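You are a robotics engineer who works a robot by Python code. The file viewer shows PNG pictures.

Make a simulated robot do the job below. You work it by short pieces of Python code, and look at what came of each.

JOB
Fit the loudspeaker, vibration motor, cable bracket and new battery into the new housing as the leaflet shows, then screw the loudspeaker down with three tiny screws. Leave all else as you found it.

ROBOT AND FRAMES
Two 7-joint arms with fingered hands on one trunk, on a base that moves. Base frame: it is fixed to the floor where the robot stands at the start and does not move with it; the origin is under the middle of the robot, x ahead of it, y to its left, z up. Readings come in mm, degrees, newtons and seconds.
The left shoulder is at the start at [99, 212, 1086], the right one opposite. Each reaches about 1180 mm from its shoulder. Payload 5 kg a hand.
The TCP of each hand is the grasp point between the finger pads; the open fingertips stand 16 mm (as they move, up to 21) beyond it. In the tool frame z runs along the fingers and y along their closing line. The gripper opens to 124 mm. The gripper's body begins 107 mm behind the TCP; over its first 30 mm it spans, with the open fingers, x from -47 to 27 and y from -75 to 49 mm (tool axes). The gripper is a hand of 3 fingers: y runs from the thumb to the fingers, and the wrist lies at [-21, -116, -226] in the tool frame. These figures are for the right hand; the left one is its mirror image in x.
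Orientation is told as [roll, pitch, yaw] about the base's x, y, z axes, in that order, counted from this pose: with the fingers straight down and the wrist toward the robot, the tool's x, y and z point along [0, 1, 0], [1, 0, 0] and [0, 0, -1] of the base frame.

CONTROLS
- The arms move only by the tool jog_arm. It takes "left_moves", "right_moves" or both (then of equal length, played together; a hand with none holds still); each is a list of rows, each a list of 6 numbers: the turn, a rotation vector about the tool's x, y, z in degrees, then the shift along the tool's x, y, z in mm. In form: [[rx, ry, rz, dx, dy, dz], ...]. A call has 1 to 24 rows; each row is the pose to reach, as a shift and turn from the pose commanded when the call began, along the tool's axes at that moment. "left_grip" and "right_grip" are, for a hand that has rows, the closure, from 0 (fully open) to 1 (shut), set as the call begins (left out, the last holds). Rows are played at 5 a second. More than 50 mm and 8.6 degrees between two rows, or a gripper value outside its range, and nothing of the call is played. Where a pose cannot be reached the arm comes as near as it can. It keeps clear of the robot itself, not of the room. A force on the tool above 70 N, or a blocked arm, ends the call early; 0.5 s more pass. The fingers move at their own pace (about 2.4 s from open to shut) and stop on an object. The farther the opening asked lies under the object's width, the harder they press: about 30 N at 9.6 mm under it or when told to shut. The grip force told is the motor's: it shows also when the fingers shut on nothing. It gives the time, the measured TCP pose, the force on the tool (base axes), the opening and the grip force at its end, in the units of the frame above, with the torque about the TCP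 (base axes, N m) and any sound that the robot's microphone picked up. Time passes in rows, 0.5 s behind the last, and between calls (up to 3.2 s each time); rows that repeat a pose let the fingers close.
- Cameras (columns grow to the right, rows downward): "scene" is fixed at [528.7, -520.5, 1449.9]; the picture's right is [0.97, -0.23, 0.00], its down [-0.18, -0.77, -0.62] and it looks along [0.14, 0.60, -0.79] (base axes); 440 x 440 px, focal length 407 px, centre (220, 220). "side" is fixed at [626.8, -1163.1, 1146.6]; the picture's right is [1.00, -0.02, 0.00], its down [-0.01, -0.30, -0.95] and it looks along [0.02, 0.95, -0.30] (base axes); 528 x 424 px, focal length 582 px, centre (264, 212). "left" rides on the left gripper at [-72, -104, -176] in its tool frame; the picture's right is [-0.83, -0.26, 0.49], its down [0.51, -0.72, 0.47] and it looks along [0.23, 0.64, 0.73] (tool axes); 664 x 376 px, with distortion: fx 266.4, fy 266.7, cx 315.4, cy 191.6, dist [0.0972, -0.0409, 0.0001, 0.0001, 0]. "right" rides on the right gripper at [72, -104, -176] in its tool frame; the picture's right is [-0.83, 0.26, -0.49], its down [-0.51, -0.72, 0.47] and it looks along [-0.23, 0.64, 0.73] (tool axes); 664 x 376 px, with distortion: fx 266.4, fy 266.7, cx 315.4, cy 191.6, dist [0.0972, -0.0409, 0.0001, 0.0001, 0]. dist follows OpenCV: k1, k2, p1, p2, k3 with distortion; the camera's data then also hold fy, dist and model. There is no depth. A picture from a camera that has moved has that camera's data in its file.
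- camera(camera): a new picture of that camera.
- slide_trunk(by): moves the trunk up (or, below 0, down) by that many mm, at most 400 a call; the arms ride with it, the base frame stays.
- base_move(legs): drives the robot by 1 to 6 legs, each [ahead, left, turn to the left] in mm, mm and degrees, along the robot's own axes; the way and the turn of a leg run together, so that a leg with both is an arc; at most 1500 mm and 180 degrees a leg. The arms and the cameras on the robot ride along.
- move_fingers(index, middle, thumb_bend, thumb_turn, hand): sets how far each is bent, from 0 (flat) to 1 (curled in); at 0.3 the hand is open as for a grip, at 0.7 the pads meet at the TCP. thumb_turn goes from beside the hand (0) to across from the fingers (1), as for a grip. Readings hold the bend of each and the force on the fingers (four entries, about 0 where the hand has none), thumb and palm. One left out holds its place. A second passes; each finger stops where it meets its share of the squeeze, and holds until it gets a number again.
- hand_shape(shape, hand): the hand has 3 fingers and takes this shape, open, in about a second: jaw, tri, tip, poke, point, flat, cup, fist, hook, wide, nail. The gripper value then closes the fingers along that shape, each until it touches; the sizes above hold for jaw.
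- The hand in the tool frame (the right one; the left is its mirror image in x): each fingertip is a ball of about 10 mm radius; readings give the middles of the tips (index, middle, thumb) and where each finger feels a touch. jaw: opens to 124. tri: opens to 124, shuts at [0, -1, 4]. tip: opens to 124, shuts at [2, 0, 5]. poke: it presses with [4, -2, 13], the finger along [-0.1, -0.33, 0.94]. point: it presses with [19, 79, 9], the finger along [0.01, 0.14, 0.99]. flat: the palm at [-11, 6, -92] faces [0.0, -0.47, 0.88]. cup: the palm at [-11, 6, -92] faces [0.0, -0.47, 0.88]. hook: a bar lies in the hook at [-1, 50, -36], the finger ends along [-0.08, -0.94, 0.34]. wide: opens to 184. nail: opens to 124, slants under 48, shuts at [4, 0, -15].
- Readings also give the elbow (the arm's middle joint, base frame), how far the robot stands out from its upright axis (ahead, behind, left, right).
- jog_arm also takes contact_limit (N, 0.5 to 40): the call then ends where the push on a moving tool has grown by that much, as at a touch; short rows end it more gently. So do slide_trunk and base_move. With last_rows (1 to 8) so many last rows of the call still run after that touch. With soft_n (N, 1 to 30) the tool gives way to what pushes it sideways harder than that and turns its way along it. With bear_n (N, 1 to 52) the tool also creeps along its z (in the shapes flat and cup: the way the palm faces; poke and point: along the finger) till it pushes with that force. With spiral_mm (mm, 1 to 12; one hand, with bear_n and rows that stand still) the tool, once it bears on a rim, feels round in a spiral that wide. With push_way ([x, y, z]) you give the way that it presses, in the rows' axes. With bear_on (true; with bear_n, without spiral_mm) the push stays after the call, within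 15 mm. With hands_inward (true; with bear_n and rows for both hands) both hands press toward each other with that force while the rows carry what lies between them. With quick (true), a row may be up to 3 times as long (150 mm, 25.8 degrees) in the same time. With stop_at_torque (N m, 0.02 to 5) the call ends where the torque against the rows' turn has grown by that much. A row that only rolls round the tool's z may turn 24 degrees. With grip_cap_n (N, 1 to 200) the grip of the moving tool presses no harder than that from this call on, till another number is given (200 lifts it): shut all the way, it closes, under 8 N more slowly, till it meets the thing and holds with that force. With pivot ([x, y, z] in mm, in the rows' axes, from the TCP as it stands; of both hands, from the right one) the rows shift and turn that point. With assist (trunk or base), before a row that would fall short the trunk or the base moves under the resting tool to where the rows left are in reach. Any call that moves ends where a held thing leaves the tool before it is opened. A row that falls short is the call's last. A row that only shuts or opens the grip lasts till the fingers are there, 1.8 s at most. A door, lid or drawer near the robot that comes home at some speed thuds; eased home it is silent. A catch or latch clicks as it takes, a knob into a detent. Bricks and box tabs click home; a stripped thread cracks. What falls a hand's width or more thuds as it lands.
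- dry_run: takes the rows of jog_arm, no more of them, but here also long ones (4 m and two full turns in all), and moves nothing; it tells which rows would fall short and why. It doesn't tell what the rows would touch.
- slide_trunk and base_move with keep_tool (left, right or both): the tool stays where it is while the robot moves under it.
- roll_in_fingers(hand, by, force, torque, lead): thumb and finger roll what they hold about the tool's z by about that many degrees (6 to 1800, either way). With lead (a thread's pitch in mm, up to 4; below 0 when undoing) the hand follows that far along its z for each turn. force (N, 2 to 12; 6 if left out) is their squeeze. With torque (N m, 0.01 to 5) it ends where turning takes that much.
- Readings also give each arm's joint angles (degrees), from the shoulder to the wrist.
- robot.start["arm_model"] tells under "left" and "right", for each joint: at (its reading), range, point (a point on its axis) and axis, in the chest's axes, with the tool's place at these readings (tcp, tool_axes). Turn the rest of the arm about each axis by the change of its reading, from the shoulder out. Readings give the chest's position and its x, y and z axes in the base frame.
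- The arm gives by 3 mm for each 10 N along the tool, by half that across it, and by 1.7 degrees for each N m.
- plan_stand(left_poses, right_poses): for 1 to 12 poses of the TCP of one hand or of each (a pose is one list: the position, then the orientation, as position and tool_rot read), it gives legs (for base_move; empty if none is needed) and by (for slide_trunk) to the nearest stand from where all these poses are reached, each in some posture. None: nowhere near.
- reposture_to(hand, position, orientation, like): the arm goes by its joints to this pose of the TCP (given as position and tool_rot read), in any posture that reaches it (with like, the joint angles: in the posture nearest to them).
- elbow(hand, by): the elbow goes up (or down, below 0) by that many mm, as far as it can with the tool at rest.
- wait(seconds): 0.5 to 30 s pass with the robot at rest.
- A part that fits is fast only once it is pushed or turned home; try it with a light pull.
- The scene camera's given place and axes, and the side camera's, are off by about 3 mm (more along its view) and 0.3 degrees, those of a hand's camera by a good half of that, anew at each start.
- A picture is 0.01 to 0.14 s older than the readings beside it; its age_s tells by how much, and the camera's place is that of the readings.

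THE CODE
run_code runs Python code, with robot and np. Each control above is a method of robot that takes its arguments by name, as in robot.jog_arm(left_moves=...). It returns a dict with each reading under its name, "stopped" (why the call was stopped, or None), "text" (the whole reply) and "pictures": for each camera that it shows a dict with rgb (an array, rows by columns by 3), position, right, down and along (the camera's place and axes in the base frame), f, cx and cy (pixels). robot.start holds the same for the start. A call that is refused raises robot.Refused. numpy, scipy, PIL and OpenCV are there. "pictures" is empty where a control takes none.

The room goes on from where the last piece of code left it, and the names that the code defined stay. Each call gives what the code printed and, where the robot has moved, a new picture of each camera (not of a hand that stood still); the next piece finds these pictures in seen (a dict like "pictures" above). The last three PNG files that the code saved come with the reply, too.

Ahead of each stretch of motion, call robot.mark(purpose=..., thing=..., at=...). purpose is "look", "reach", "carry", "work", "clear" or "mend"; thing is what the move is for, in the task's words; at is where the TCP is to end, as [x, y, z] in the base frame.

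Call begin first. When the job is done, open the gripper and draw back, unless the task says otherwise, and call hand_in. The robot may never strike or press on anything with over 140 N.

Request:
begin()

```text
The code runs in /workdir/runs/start0.
t: 0.0
left_position: [752.7, 229.0, 762.7]
left_tool_rot: [0.0, 0.1, 0.1]
left_wrist_force: [0.5, 0.6, -0.2]
left_ft_torque: [-0.03, 0.02, 0.02]
left_width: 123.3
left_grasp_force: 0.1
left_shape: jaw
left_bend: [0.3, 0.3, 0.3, 0.97]
left_finger forces: [0.0, 0.0, 0.0, 0.1, 0.1, 0.0]
left_fingertips: [[-8.9, 71.3, 3.4], [16.3, 72.4, 5.7], [0.0, -71.7, 1.7]]
left_joint angles: [61.6, 18.2, -8.0, 116.2, 16.3, -101.2, 15.2]
left_elbow: [326.4, 354.6, 690.7]
right_position: [709.2, -294.7, 787.1]
right_tool_rot: [0.1, 0.0, 0.1]
right_wrist_force: [0.2, -0.4, 0.5]
right_ft_torque: [-0.01, 0.0, 0.01]
right_width: 123.8
right_grasp_force: 0.1
right_shape: jaw
right_bend: [0.3, 0.3, 0.3, 0.97]
right_finger forces: [0.0, 0.0, 0.0, 0.0, 0.0, 0.0]
right_fingertips: [[9.2, 70.8, 4.0], [-15.6, 72.2, 4.6], [-0.4, -72.2, 2.8]]
right_joint angles: [58.9, 31.6, -6.2, 121.9, 29.1, -100.4, 21.1]
right_elbow: [290.8, -458.6, 720.5]
trunk travel left (down, up): [-275.0, 288.0]
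robot x, y, heading: [3.0, -4.3, -0.1]
stands out: [848.0, 297.0, 435.0, 548.0]
chest position: [82.9, -0.4, 1097.9]
chest axes: [[0.8074, 0.0, -0.59], [0.0, 1.0, 0.0], [0.59, 0.0, 0.8074]]
at 0 s; pictures: scene, right, left, side
```

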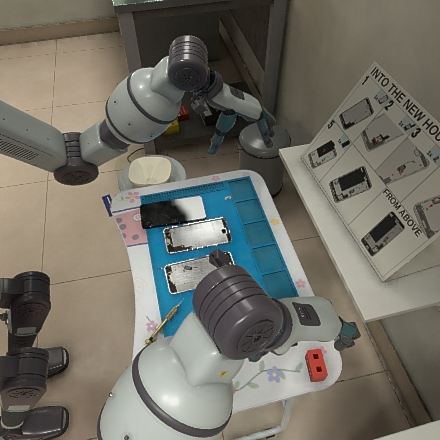

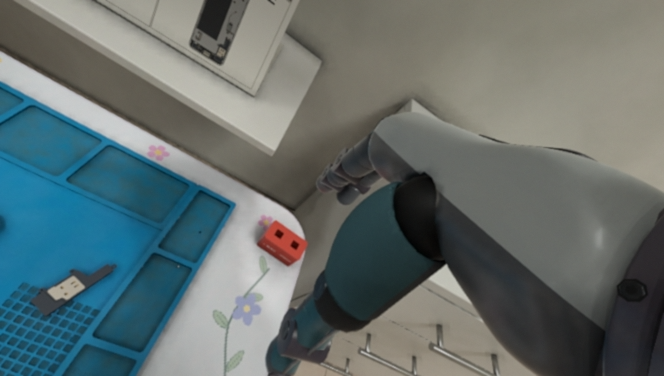

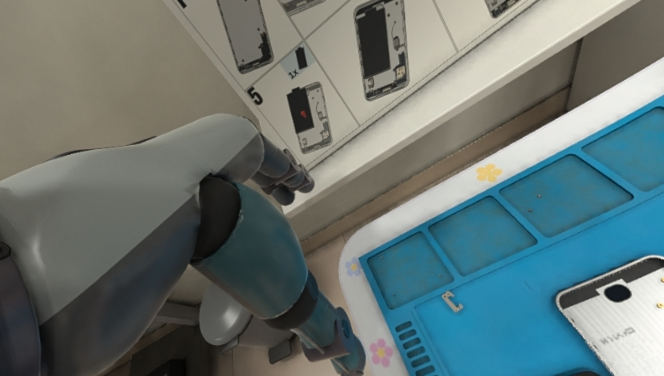

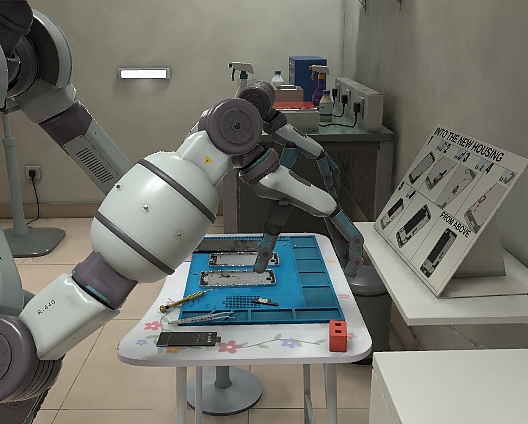

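```python
import numpy as np, cv2, os
from PIL import Image
print(robot.start.keys())
P=robot.start['pictures']
for k,v in P.items():
    print(k,{a:(b if a!='rgb' else b.shape) for a,b in v.items()})
def crop(img,box,s,name):
    im=Image.fromarray(img).crop(box)
    im=im.resize((int(im.width*s),int(im.height*s)),Image.LANCZOS); im.save(name)
crop(P['scene']['rgb'],(100,150,360,400),4,'a.png')
crop(P['side']['rgb'],(110,210,400,380),4,'b.png')
crop(P['side']['rgb'],(360,110,528,310),6,'c.png')
print(robot.start['arm_model'])
print(os.listdir('.'))
```

```text
dict_keys(['stopped', 'text', 't', 'left_position', 'left_tool_rot', 'left_wrist_force', 'left_ft_torque', 'left_width', 'left_grasp_force', 'left_shape', 'left_bend', 'left_finger forces', 'left_fingertips', 'left_joint angles', 'left_elbow', 'right_position', 'right_tool_rot', 'right_wrist_force', 'right_ft_torque', 'right_width', 'right_grasp_force', 'right_shape', 'right_bend', 'right_finger forces', 'right_fingertips', 'right_joint angles', 'right_elbow', 'trunk travel left (down, up)', 'robot x, y, heading', 'stands out', 'chest position', 'chest axes', 'pictures', 'arm_model'])
scene {'position': array([ 528.7, -520.5, 1449.9]), 'right': array([ 0.9736, -0.2283,  0.    ]), 'down': array([-0.1794, -0.7651, -0.6184]), 'along': array([ 0.1412,  0.6021, -0.7859]), 'f': 406.9, 'cx': 220.0, 'cy': 220.0, 'age_s': 0.126, 'rgb': (440, 440, 3)}
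right {'position': array([ 602.7, -224.5,  962.2]), 'right': array([ 0.2608, -0.8304,  0.4923]), 'down': array([-0.7219, -0.5064, -0.4716]), 'along': array([ 0.6409, -0.2324, -0.7316]), 'f': 266.4, 'cx': 315.4, 'cy': 191.6, 'fy': 266.7, 'dist': array([ 0.0972, -0.0409,  0.0001,  0.0001,  0.    ]), 'model': 'radial', 'age_s': 0.122, 'rgb': (376, 664, 3)}
left {'position': array([647.5, 158.2, 937.6]), 'right': array([-0.2631, -0.8295, -0.4927]), 'down': array([-0.7214,  0.5083, -0.4704]), 'along': array([ 0.6405,  0.2317, -0.7321]), 'f': 266.4, 'cx': 315.4, 'cy': 191.6, 'fy': 266.7, 'dist': array([ 0.0972, -0.0409,  0.0001,  0.0001,  0.    ]), 'model': 'radial', 'age_s': 0.136, 'rgb': (376, 664, 3)}
side {'position': array([  626.8, -1163.1,  1146.6]), 'right': array([ 0.9998, -0.0189,  0.    ]), 'down': array([-0.0057, -0.2989, -0.9543]), 'along': array([ 0.0181,  0.9541, -0.2989]), 'f': 582.5, 'cx': 264.0, 'cy': 212.0, 'age_s': 0.132, 'rgb': (424, 528, 3)}
{'left': {'at': [61.62, 18.21, -7.99, 116.19, 16.3, -101.24, 15.16], 'range': [[-66.0, 170.0], [-23.0, 147.0], [-147.0, 147.0], [2.0, 144.0], [-164.0, 164.0], [-115.0, 115.0], [-172.0, 172.0]], 'point': [[20.0, 127.9, 0.0], [20.0, 211.7, 0.0], [140.0, 256.6, -64.8], [438.1, 356.5, -185.4], [485.5, 328.2, -50.5], [511.9, 251.2, 238.6], [564.5, 251.2, 222.6]], 'axis': [[0.0, -1.0, 0.0], [0.4753, 0.0, 0.8798], [-0.8358, -0.3125, 0.4515], [0.2062, -0.9407, -0.2693], [-0.0878, 0.2564, -0.9626], [-0.0756, -0.9652, -0.2502], [-0.9571, -0.0001, 0.2898]], 'slides': [False, False, False, False, False, False, False], 'tcp': [738.4, 229.9, 124.8], 'tool_axes': [[-0.0001, 1.0, -0.0001], [0.8075, 0.0001, 0.5899], [0.5899, 0.0, -0.8075]]}, 'right': {'at': [58.86, 31.58, -6.17, 121.89, 29.06, -100.44, 21.13], 'range': [[-66.0, 170.0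], [-23.0, 147.0], [-147.0, 147.0], [2.0, 144.0], [-164.0, 164.0], [-115.0, 115.0], [-172.0, 172.0]], 'point': [[20.0, -128.0, 0.0], [20.0, -211.7, 0.0], [124.7, -286.9, -63.2], [389.0, -459.0, -181.2], [435.0, -423.1, -47.6], [462.7, -316.7, 231.8], [515.3, -316.7, 215.9]], 'axis': [[0.0, -1.0, 0.0], [-0.5171, 0.0, -0.8559], [0.7291, -0.5237, -0.4405], [-0.3901, -0.8469, 0.3613], [0.0923, 0.3544, 0.9305], [0.1041, -0.9328, 0.345], [0.9572, -0.0003, -0.2896]], 'slides': [False, False, False, False, False, False, False], 'tcp': [689.2, -295.4, 118.1], 'tool_axes': [[0.0003, 1.0, 0.0], [0.8073, -0.0002, 0.5902], [0.5902, -0.0001, -0.8073]]}}
['now.json', '.link', '.new', 'a.png', '.mark', 'c.png', '.shown', 'printed.txt', 'pics', 'b.png']
at 0 s; pictures: a.png, b.png, c.png
```

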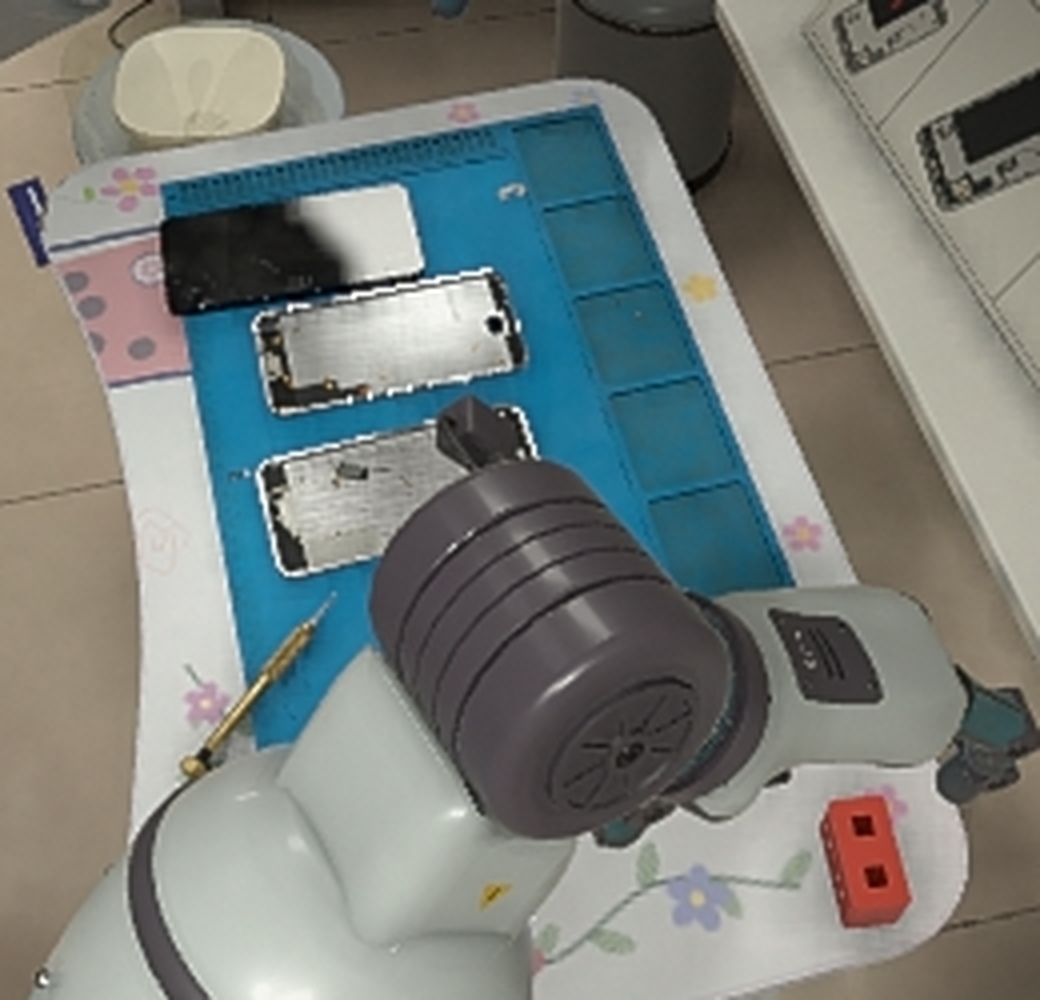

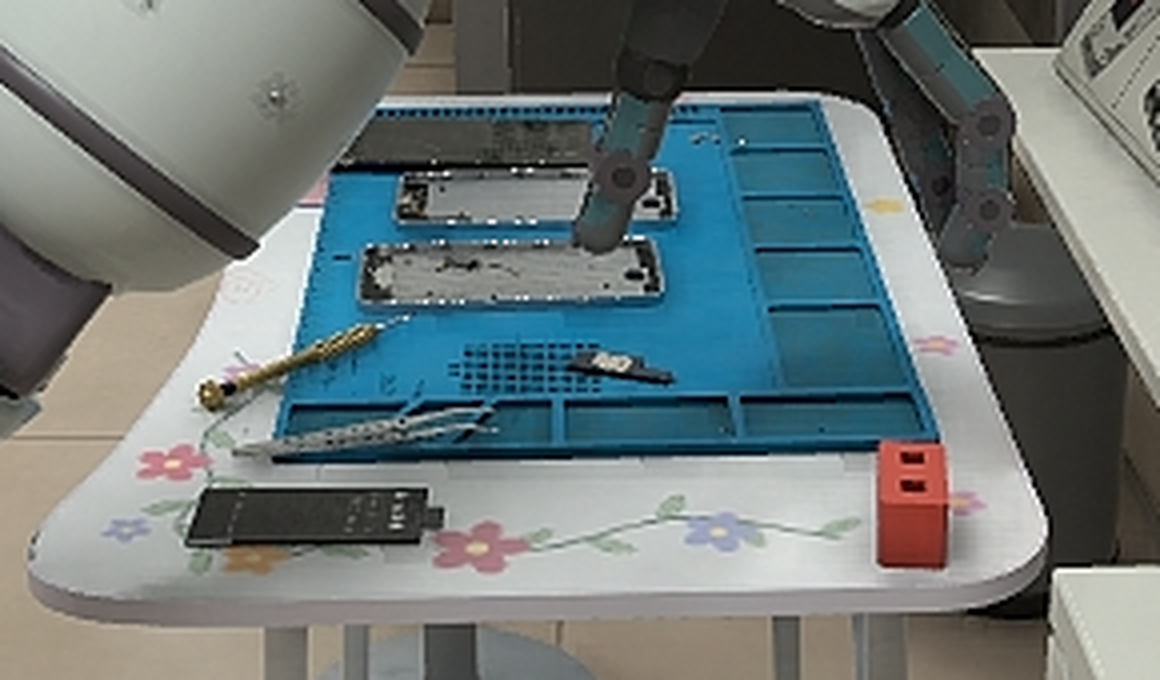

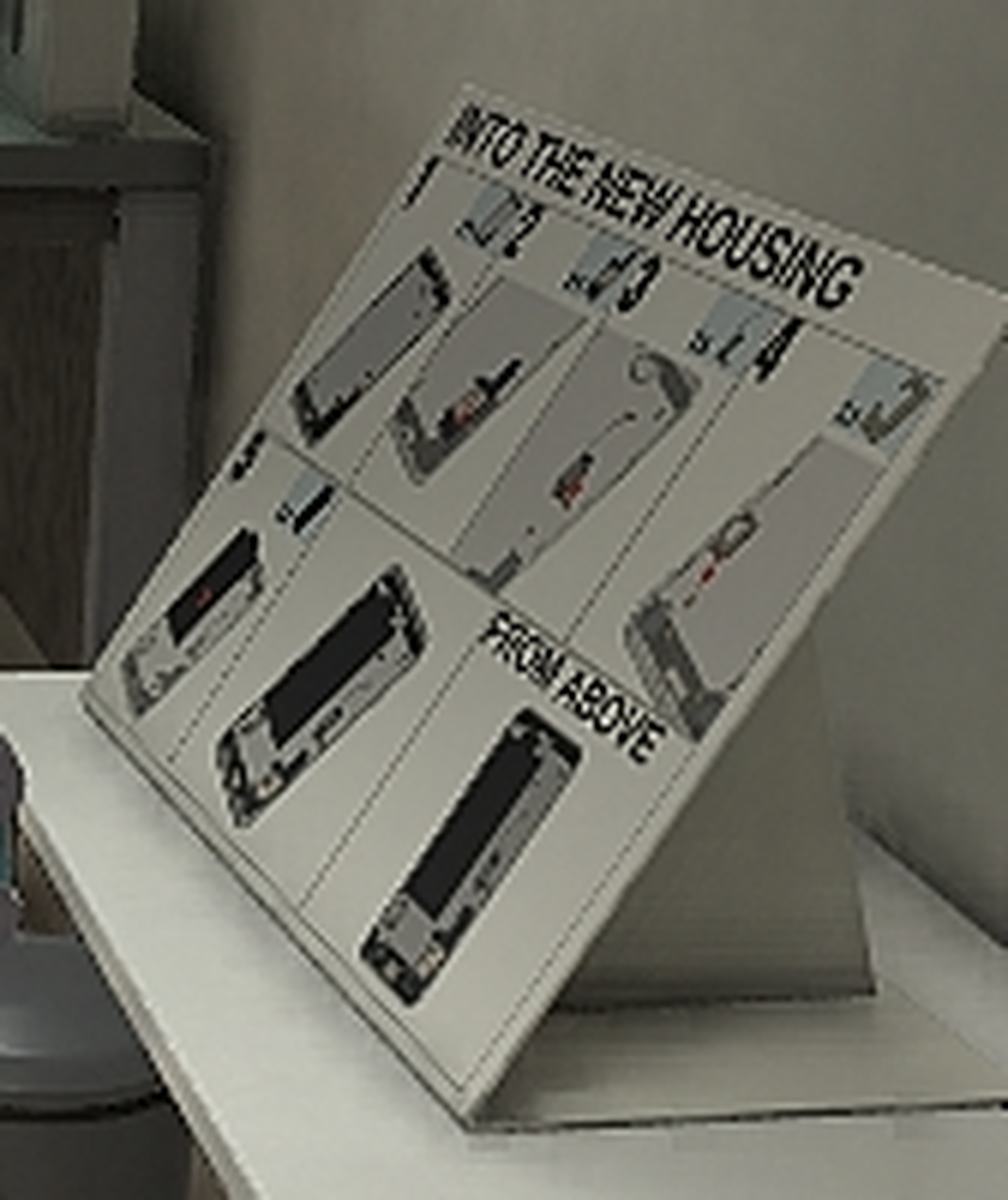

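```python
crop(P['scene']['rgb'],(290,50,440,300),5,'a.png')
crop(P['left']['rgb'],(170,0,560,190),4,'b.png')
crop(P['right']['rgb'],(0,100,330,376),4,'c.png')
print(open('now.json').read()[:600]); print(os.listdir('pics'))
```

```text
{"scene": "pics/001_scene", "right": "pics/001_right", "left": "pics/001_left", "side": "pics/001_side"}
['001_scene.png', '001_right.png', '000_scene.png', '000_left.json', '001_right.json', '000_left.png', '000_scene.json', '001_side.png', '001_side.json', '000_right.png', '001_left.png', '001_left.json', '000_side.json', '001_scene.json', '000_right.json', '000_side.png']
at 0 s; pictures: a.png, b.png, c.png
```

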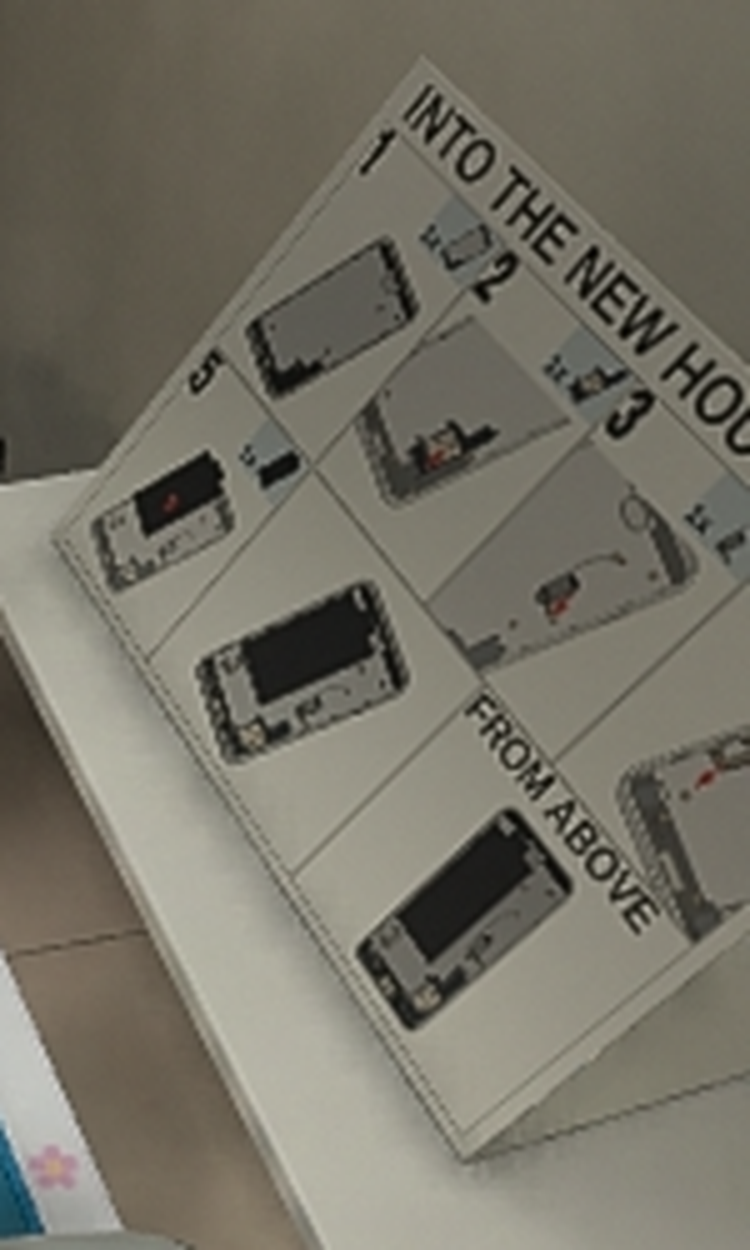

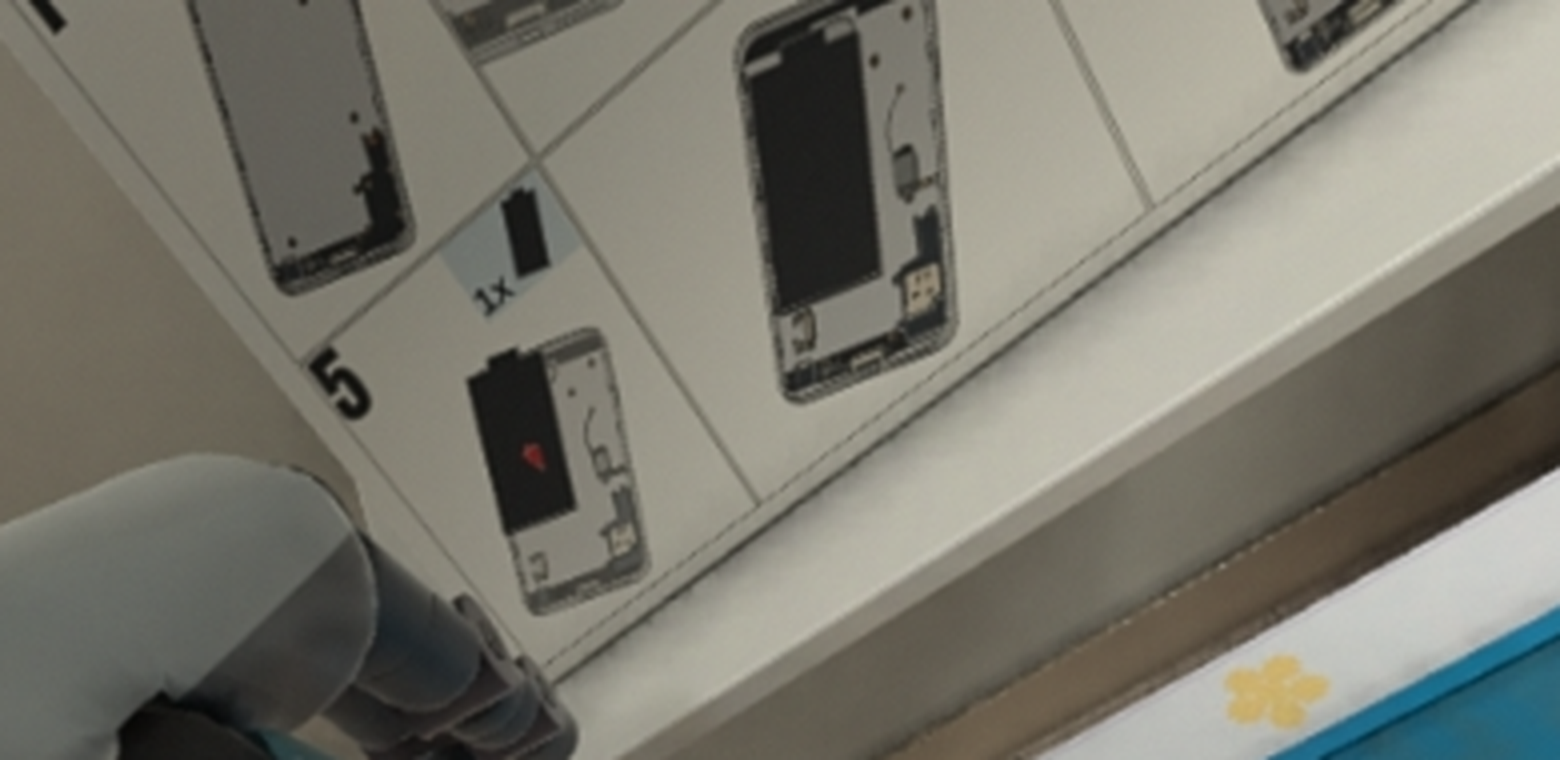

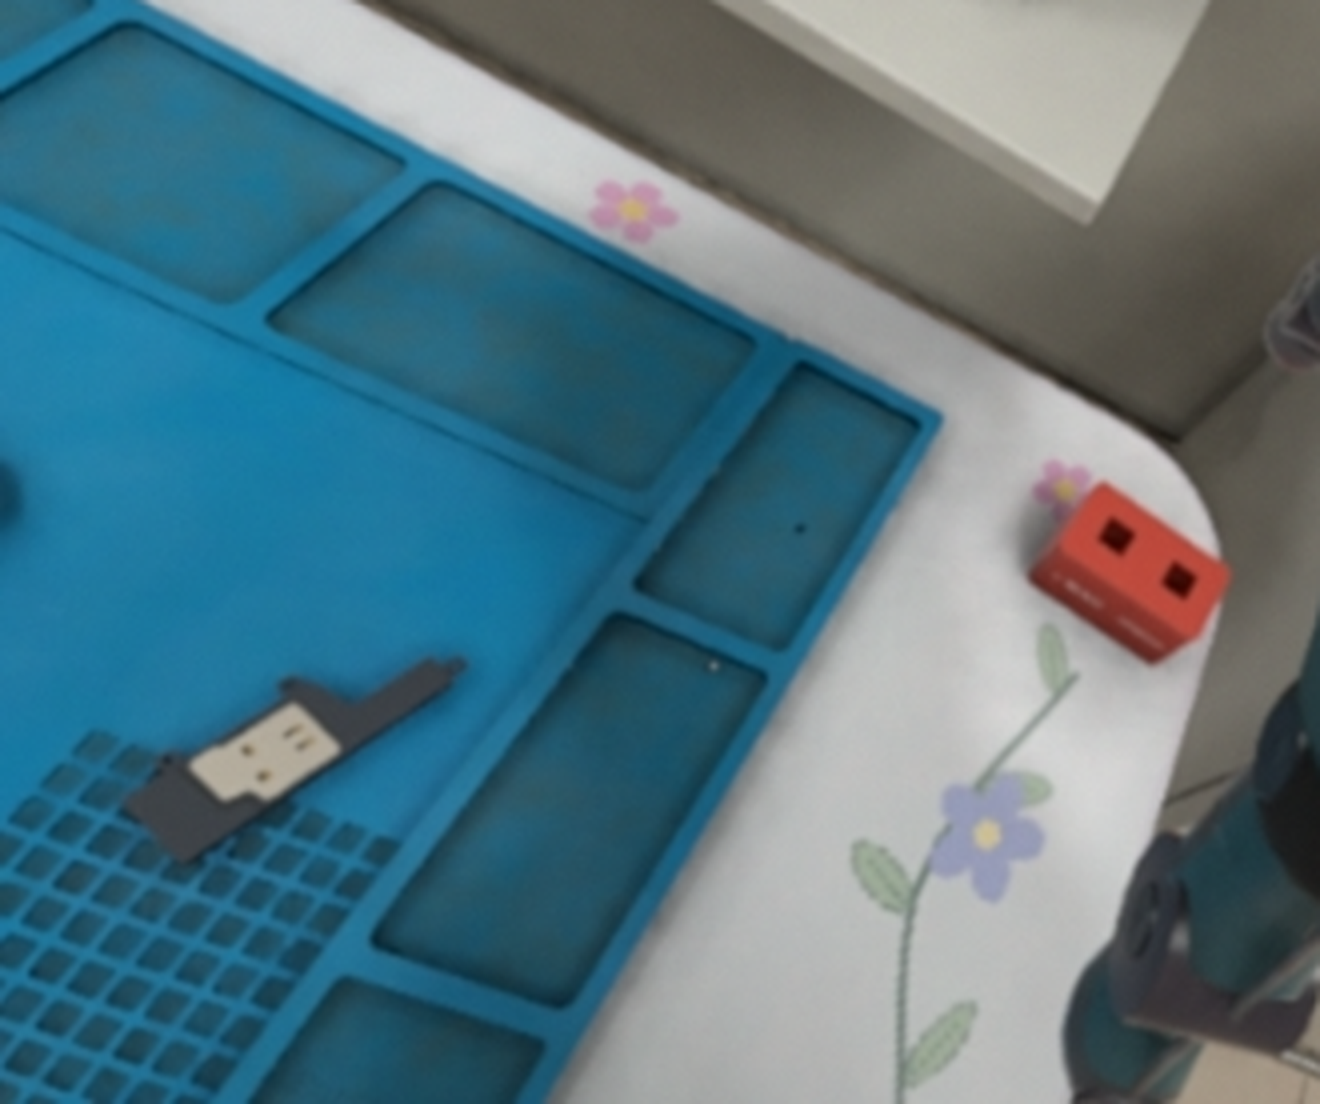

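```python
lib = r'''
import numpy as np, cv2
from PIL import Image, ImageDraw
from scipy.spatial.transform import Rotation as Rot
def Kmat(c): return np.array([[c['f'],0,c['cx']],[0,c.get('fy',c['f']),c['cy']],[0,0,1.]])
def Rcam(c): return np.array([c['right'],c['down'],c['along']],float)
def proj(c,X):
    X=np.asarray(X,float); q=(X-c['position'])@Rcam(c).T
    x=q[...,0]/q[...,2]; y=q[...,1]/q[...,2]
    if 'dist' in c:
        k1,k2,p1,p2,k3=c['dist']; r2=x*x+y*y
        r2c=np.minimum(r2,2.6)
        f=1+k1*r2c+k2*r2c**2+k3*r2c**3
        x,y=x*f+2*p1*x*y+p2*(r2+2*x*x), y*f+p1*(r2+2*y*y)+2*p2*x*y
    u=np.stack([c['f']*x+c['cx'],c.get('fy',c['f'])*y+c['cy']],-1)
    return np.where((q[...,2]>1)[...,None],u,-1e4)
def ray(c,u):
    u=np.asarray(u,float)
    x=(u[0]-c['cx'])/c['f']; y=(u[1]-c['cy'])/c.get('fy',c['f'])
    if 'dist' in c:
        k1,k2,p1,p2,k3=c['dist']; x0,y0=x,y
        for i in range(40):
            r2=x*x+y*y; f=1+k1*r2+k2*r2**2+k3*r2**3
            x,y=(x0-2*p1*x*y-p2*(r2+2*x*x))/f,(y0-p1*(r2+2*y*y)-2*p2*x*y)/f
    d=Rcam(c).T@np.array([x,y,1.]); return d/np.linalg.norm(d)
def onz(c,u,z):
    d=ray(c,u); p=np.array(c['position'],float); return p+d*(z-p[2])/d[2]
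def tri(obs):
    A=np.zeros((3,3));b=np.zeros(3)
    for c,u in obs:
        d=ray(c,u);M=np.eye(3)-np.outer(d,d);A+=M;b+=M@c['position']
    X=np.linalg.solve(A,b)
    return X,[np.round(proj(c,X)-np.array(u),2) for c,u in obs]
def crop(img,box,s,name,grid=0,gain=1):
    a=np.clip(np.asarray(img,float)*gain,0,255).astype(np.uint8)
    im=Image.fromarray(a).crop(box)
    im=im.resize((int(im.width*s),int(im.height*s)),Image.BICUBIC)
    if grid:
        d=ImageDraw.Draw(im)
        for x in range((box[0]//grid+1)*grid,box[2],grid):
            X=(x+.5-box[0])*s; d.line([X,0,X,8],fill='yellow'); d.text((X+2,8),str(x),fill='yellow')
        for y in range((box[1]//grid+1)*grid,box[3],grid):
            Y=(y+.5-box[1])*s; d.line([0,Y,8,Y],fill='yellow'); d.text((10,Y-5),str(y),fill='yellow')
    if name: im.save(name)
    return im
def warp(c,X):
    u=proj(c,X).astype(np.float32)
    return cv2.remap(np.asarray(c['rgb'],np.float32),u[...,0]+PIXOFF,u[...,1]+PIXOFF,cv2.INTER_CUBIC)
PIXOFF=0.0
def ortho(c,x0,x1,y0,y1,z,s,name=None,grid=10,gain=1,gamma=1,raw=False):
    # picture: up = +x, left = +y
    xs=x1-(np.arange(int((x1-x0)*s))+.5)/s; ys=y1-(np.arange(int((y1-y0)*s))+.5)/s
    X=np.stack(np.broadcast_arrays(xs[:,None],ys[None,:],z),-1)
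    a=warp(c,X)
    if raw: return a
    a=np.clip(255*(np.clip(a*gain,0,255)/255)**gamma,0,255).astype(np.uint8)
    im=Image.fromarray(a)
    if grid:
        d=ImageDraw.Draw(im)
        gx=list(range(int(np.ceil(x0/grid))*grid,int(x1)+1,grid)); gy=list(range(int(np.ceil(y0/grid))*grid,int(y1)+1,grid))
        for x in gx: d.text((2,(x1-x)*s-5),str(x),fill='yellow')
        for y in gy: d.text(((y1-y)*s-8,2),str(y),fill='yellow')
        for x in gx:
            for y in gy:
                u,v=(y1-y)*s,(x1-x)*s; d.line([u-2,v,u+2,v],fill='red'); d.line([u,v-2,u,v+2],fill='red')
    if name: im.save(name)
    return im
R0=np.array([[0,1,0],[1,0,0],[0,0,-1.]]).T
def Rof(rpy): return Rot.from_euler('xyz',rpy,degrees=True).as_matrix()@R0
def rpyof(R): return Rot.from_matrix(R@R0.T).as_euler('xyz',degrees=True)
def hcat(ims,name):
    H=max(i.height for i in ims); W=sum(i.width+4 for i in ims)
    o=Image.new('RGB',(W,H)); x=0
    for i in ims: o.paste(i,(x,0)); x+=i.width+4
    o.save(name); return o
'''
open('lib.py','w').write(lib); exec(lib)
def snap(cam,n=6):
    ps=[robot.camera(camera=cam)['pictures'][cam] for i in range(n)]
    c=dict(ps[-1]); c['rgb']=np.mean([p['rgb'].astype(np.float32) for p in ps],0)
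    return c
import time
t=time.time()
S0={k:snap(k,8) for k in ['scene','side','left','right']}
print(time.time()-t)
r=robot.camera(camera='scene'); print(r['text'])
crop(S0['scene']['rgb'],(100,150,360,400),4,'a.png',20)
crop(S0['side']['rgb'],(110,210,400,380),5,'b.png',20)
crop(S0['left']['rgb'],(330,100,664,376),4,'c.png',20)
```

```text
15.642090797424316
taken
at 0 s; pictures: a.png, b.png, c.png
```

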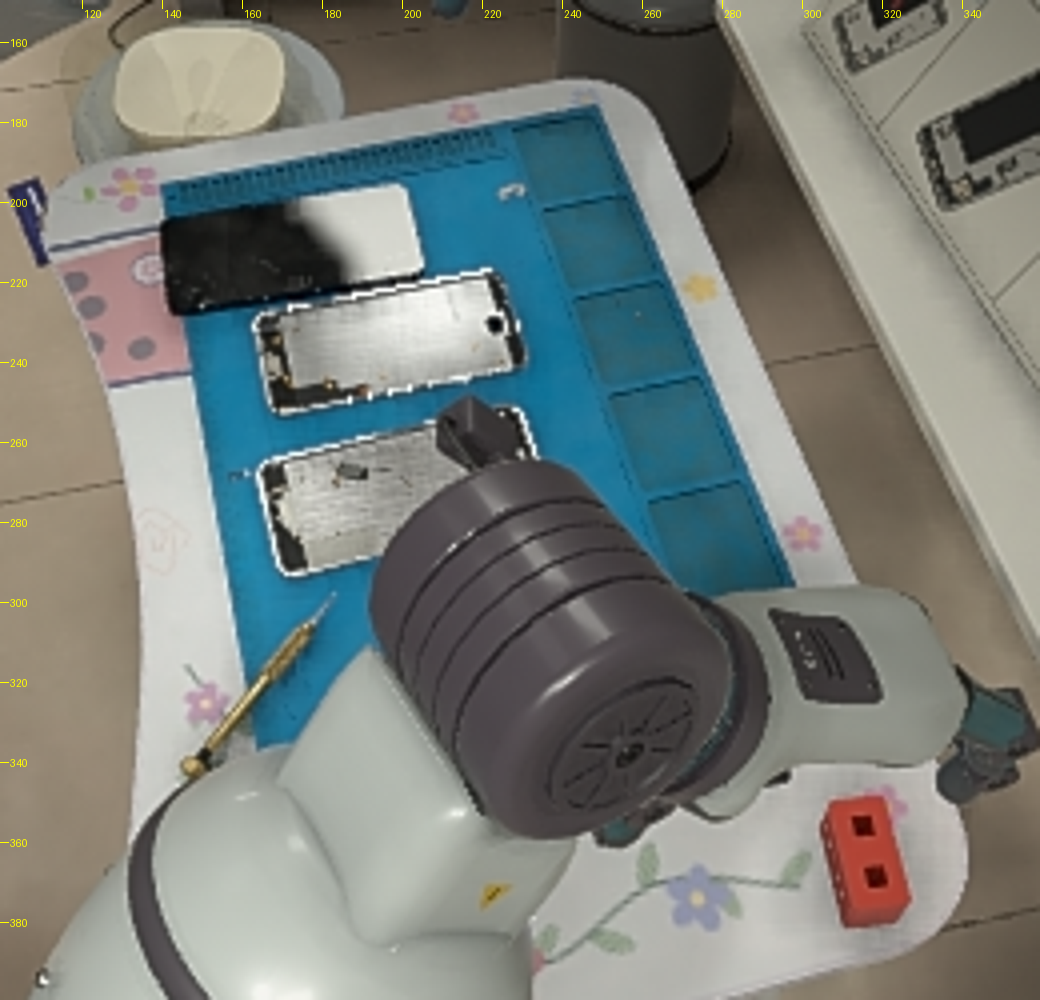

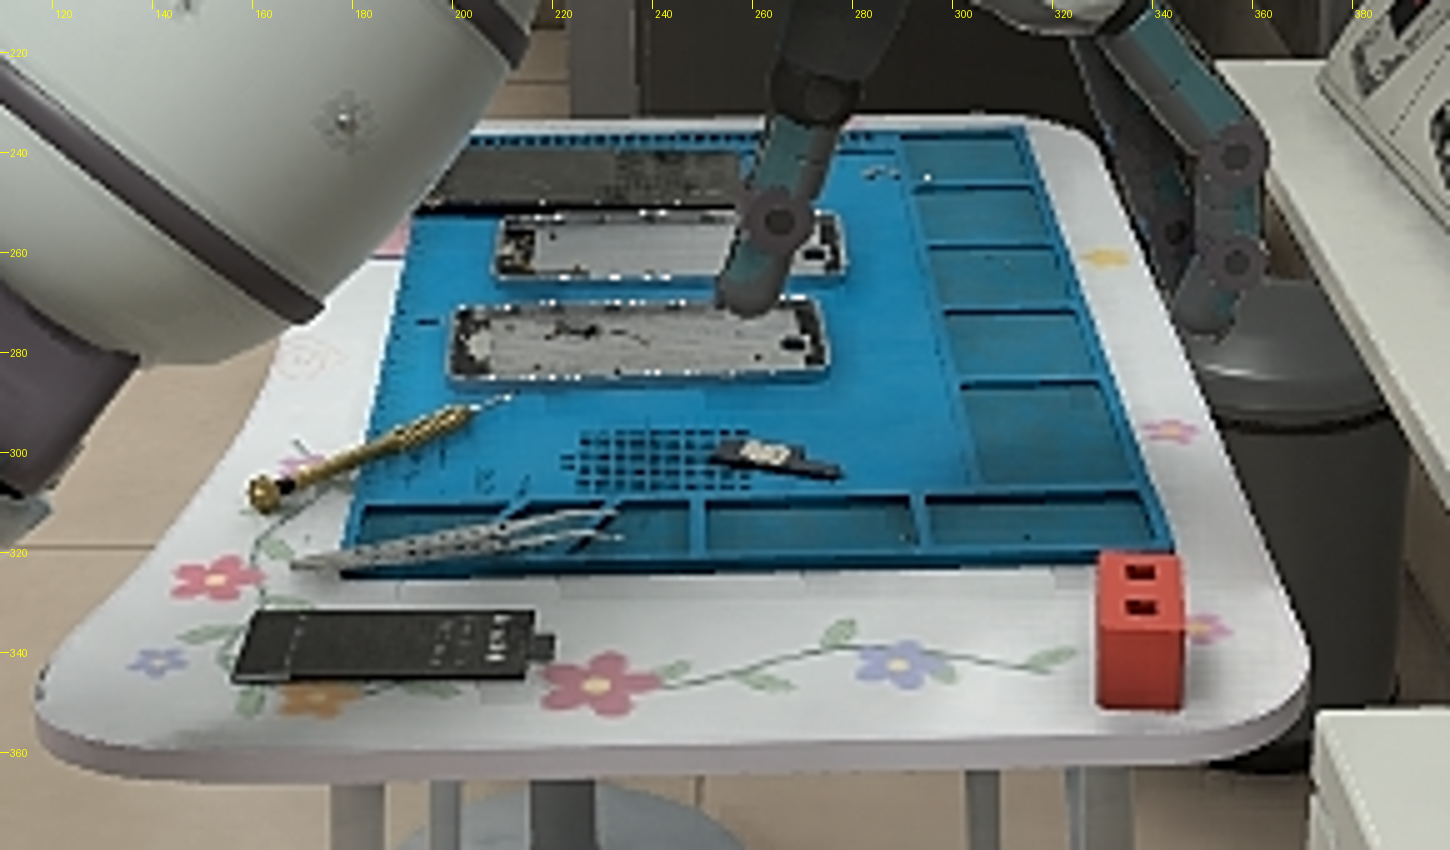

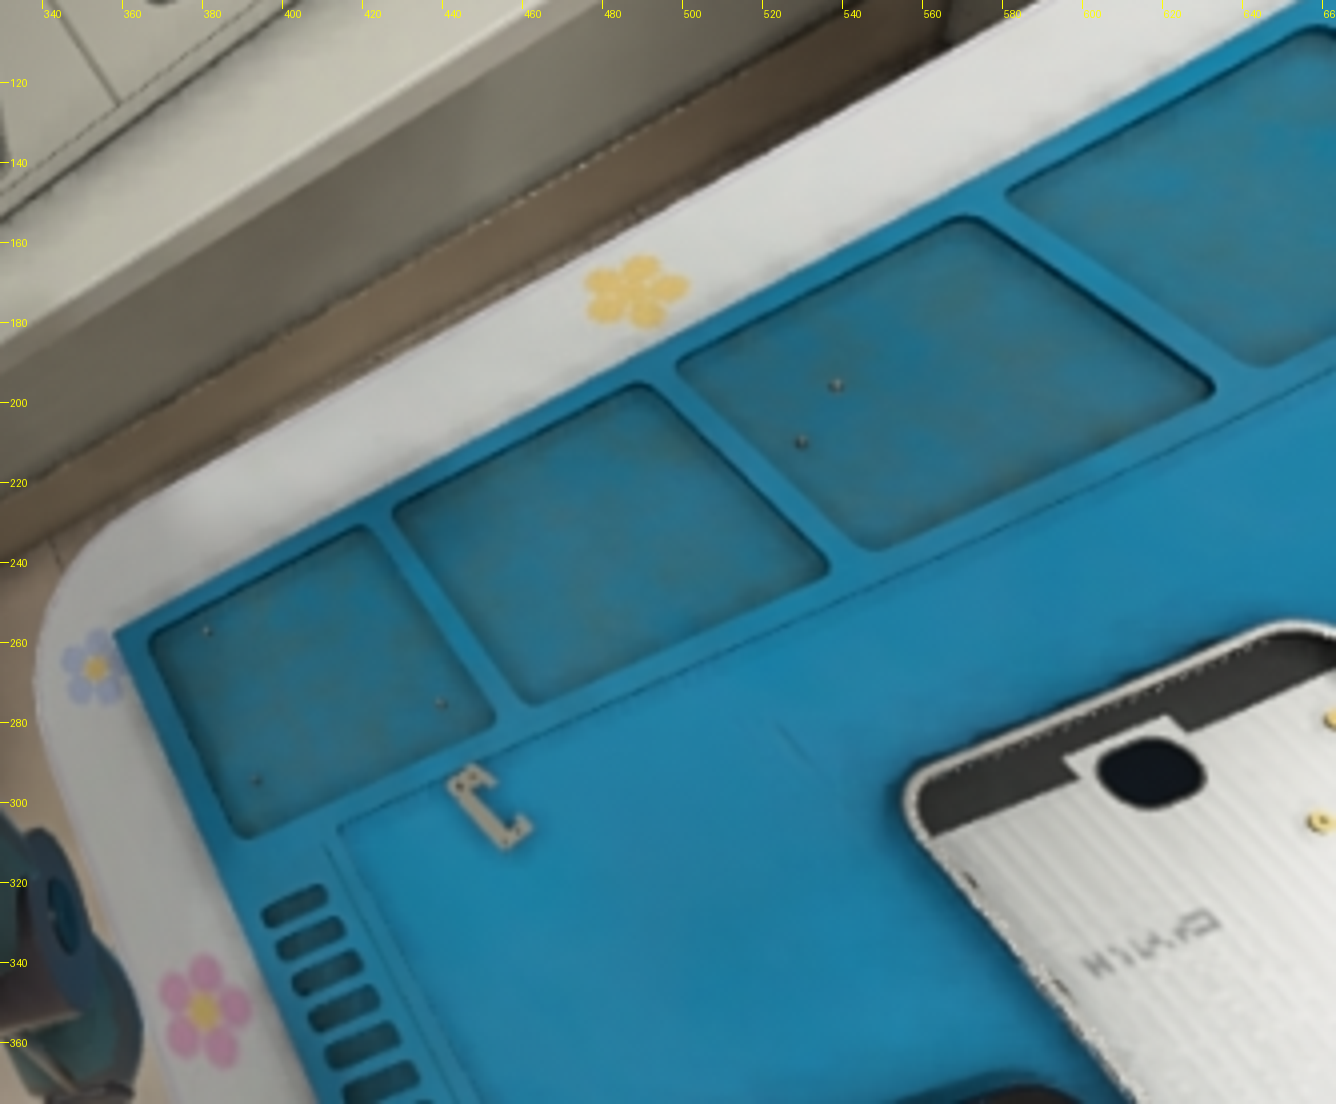

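```python
sc,sd,cl,cr=S0['scene'],S0['side'],S0['left'],S0['right']
def q(box,s,u): return np.array([box[0]+u[0]/s-.5,box[1]+u[1]/s-.5])
A=lambda u:q((100,150),4,u); B=lambda u:q((110,210),5,u); C=lambda u:q((330,100),4,u); D=lambda u:q((0,100),4,u)
print('yellow',tri([(sc,A((700,288))),(sd,B((1104,257))),(cl,C((635,292)))]))
print('pink',tri([(sc,A((802,534))),(sd,B((1168,431))),(cr,D((633,210)))]))
print('blue',tri([(sc,A((698,898))),(sd,B((899,664))),(cr,D((987,833)))]))
print('pinkfar',tri([(sc,A((463,112))),(cl,C((204,1011)))]))
print('bracket',tri([(sc,A((512,192))),(sd,B((880,173))),(cl,C((487,808)))]))
ims=[ortho(c,400,830,-400,280,728,1.6,None,50) for c in (sc,sd)]
ims[0].save('a.png');ims[1].save('b.png')
```

```text
yellow (array([802.41049873,  62.48511694, 644.06994398]), [array([-1.44, -0.24]), array([0.82, 0.53]), array([-0.18, -1.95])])
pink (array([ 804.11899148, -118.60372522,  644.83734969]), [array([-1.43, -0.22]), array([0.72, 0.21]), array([ 1.68, -0.61])])
blue (array([ 685.72338203, -296.65057247,  644.91323238]), [array([-1.55, -0.24]), array([0.04, 0.44]), array([ 1.98, -2.4 ])])
pinkfar (array([691.72637877, 244.90517496, 643.53325525]), [array([-1.08,  0.19]), array([-1.2 , -3.69])])
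bracket (array([705.44090921, 163.56906751, 648.18388834]), [array([-1.44, -0.12]), array([0.53, 0.25]), array([-0.82, -3.12])])
at 0 s; pictures: a.png, b.png
```

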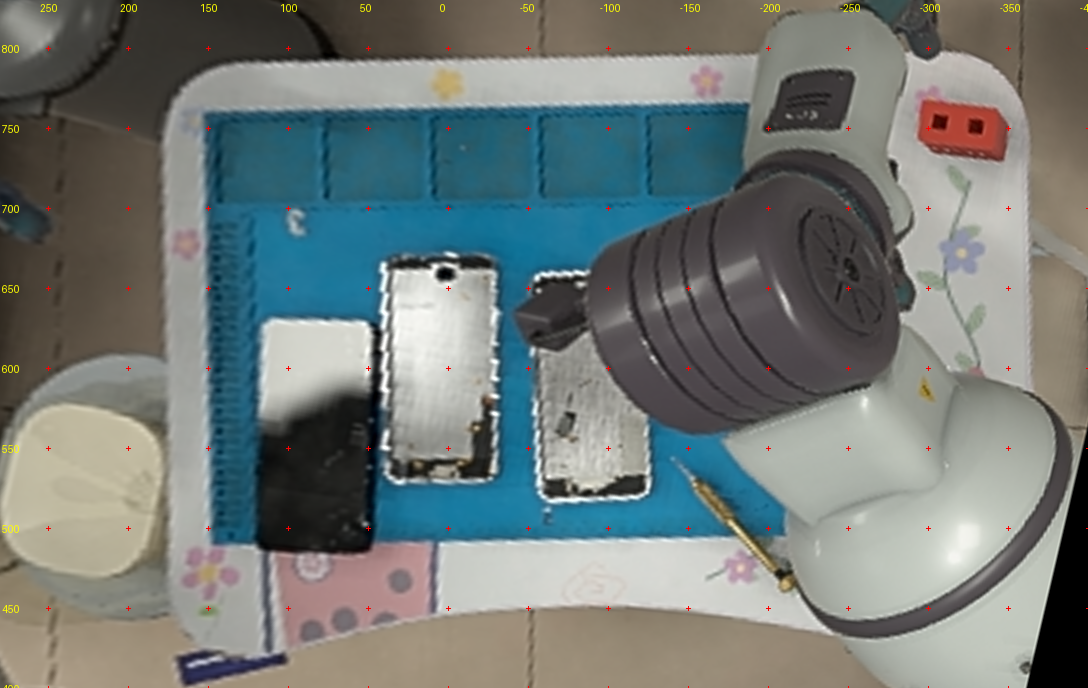

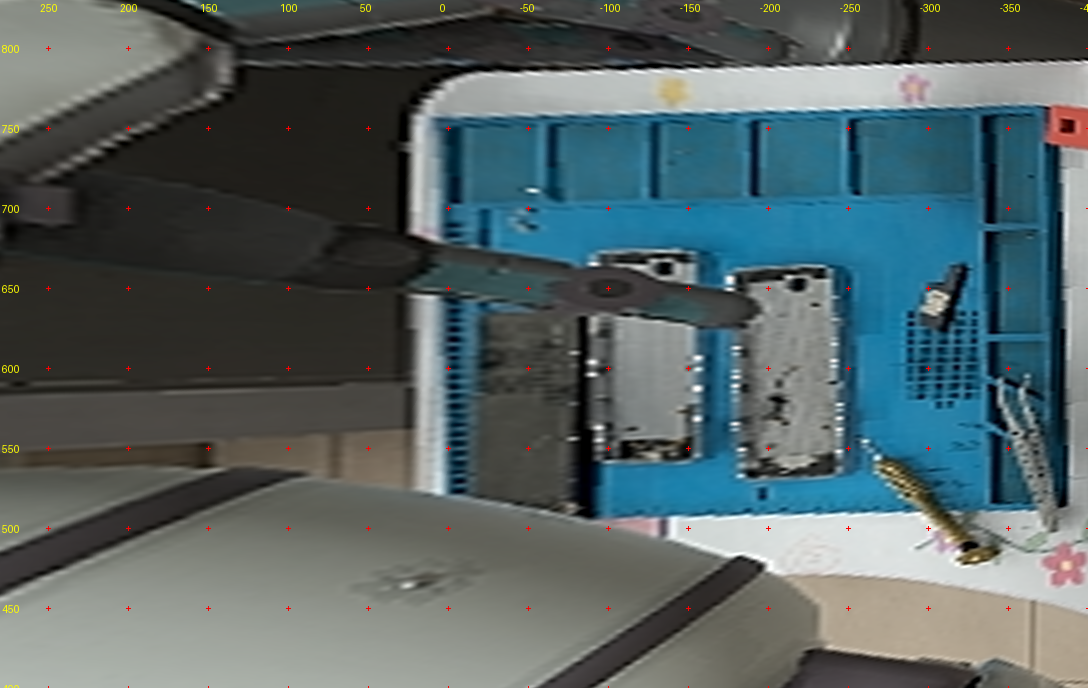

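```python
ortho(sc,400,850,-400,300,647,1.9,'a.png',50)
ortho(sd,400,850,-400,300,647,1.9,'b.png',50)
# leaflet plane
E=lambda u:q((290,50),5,u); F=lambda u:q((360,110),6,u); G=lambda u:q((170,0),4,u)
TL=tri([(sc,E((422,57))),(sd,F((468,86)))]); BL=tri([(sc,E((53,540))),(sd,F((78,700)))]); BR=tri([(sc,E((465,1160))),(sd,F((467,1128)))])
print(TL,BL,BR)
TL,BL,BR=TL[0],BL[0],BR[0]
ex=(BR-BL);W=np.linalg.norm(ex);ex/=W; ey=BL-TL; ey-=ex*(ey@ex);H=np.linalg.norm(ey);ey/=H
print(W,H,ex,ey,np.cross(ey,ex))
def leaf(c,s=3,box=None,name=None,gain=1.3):
    b=box or (-10,-10,W+10,H+10)
    us=np.arange(b[0],b[2],1/s);vs=np.arange(b[1],b[3],1/s)
    X=TL+us[None,:,None]*ex+vs[:,None,None]*ey
    im=Image.fromarray(np.clip(warp(c,X)*gain,0,255).astype(np.uint8))
    if name: im.save(name)
    return im
leaf(sc,3,None,'c.png')
```

```text
(array([1082.91778111,  261.68498759,  926.48626809]), [array([-0.97,  0.59]), array([ 0.87, -0.59])]) (array([933.52450173, 242.15603415, 667.87076581]), [array([-0.94,  0.43]), array([ 1.05, -0.45])]) (array([ 975.20150043, -167.78989087,  664.58695761]), [array([-1.04,  0.35]), array([ 1.16, -0.51])])
412.07210176429004 299.2340430652686 [ 0.10114006 -0.99484028 -0.00796901] [-0.50140852 -0.04405386 -0.8640884 ] [-0.85927888 -0.09138969  0.503277  ]
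at 0 s; pictures: a.png, b.png, c.png
```

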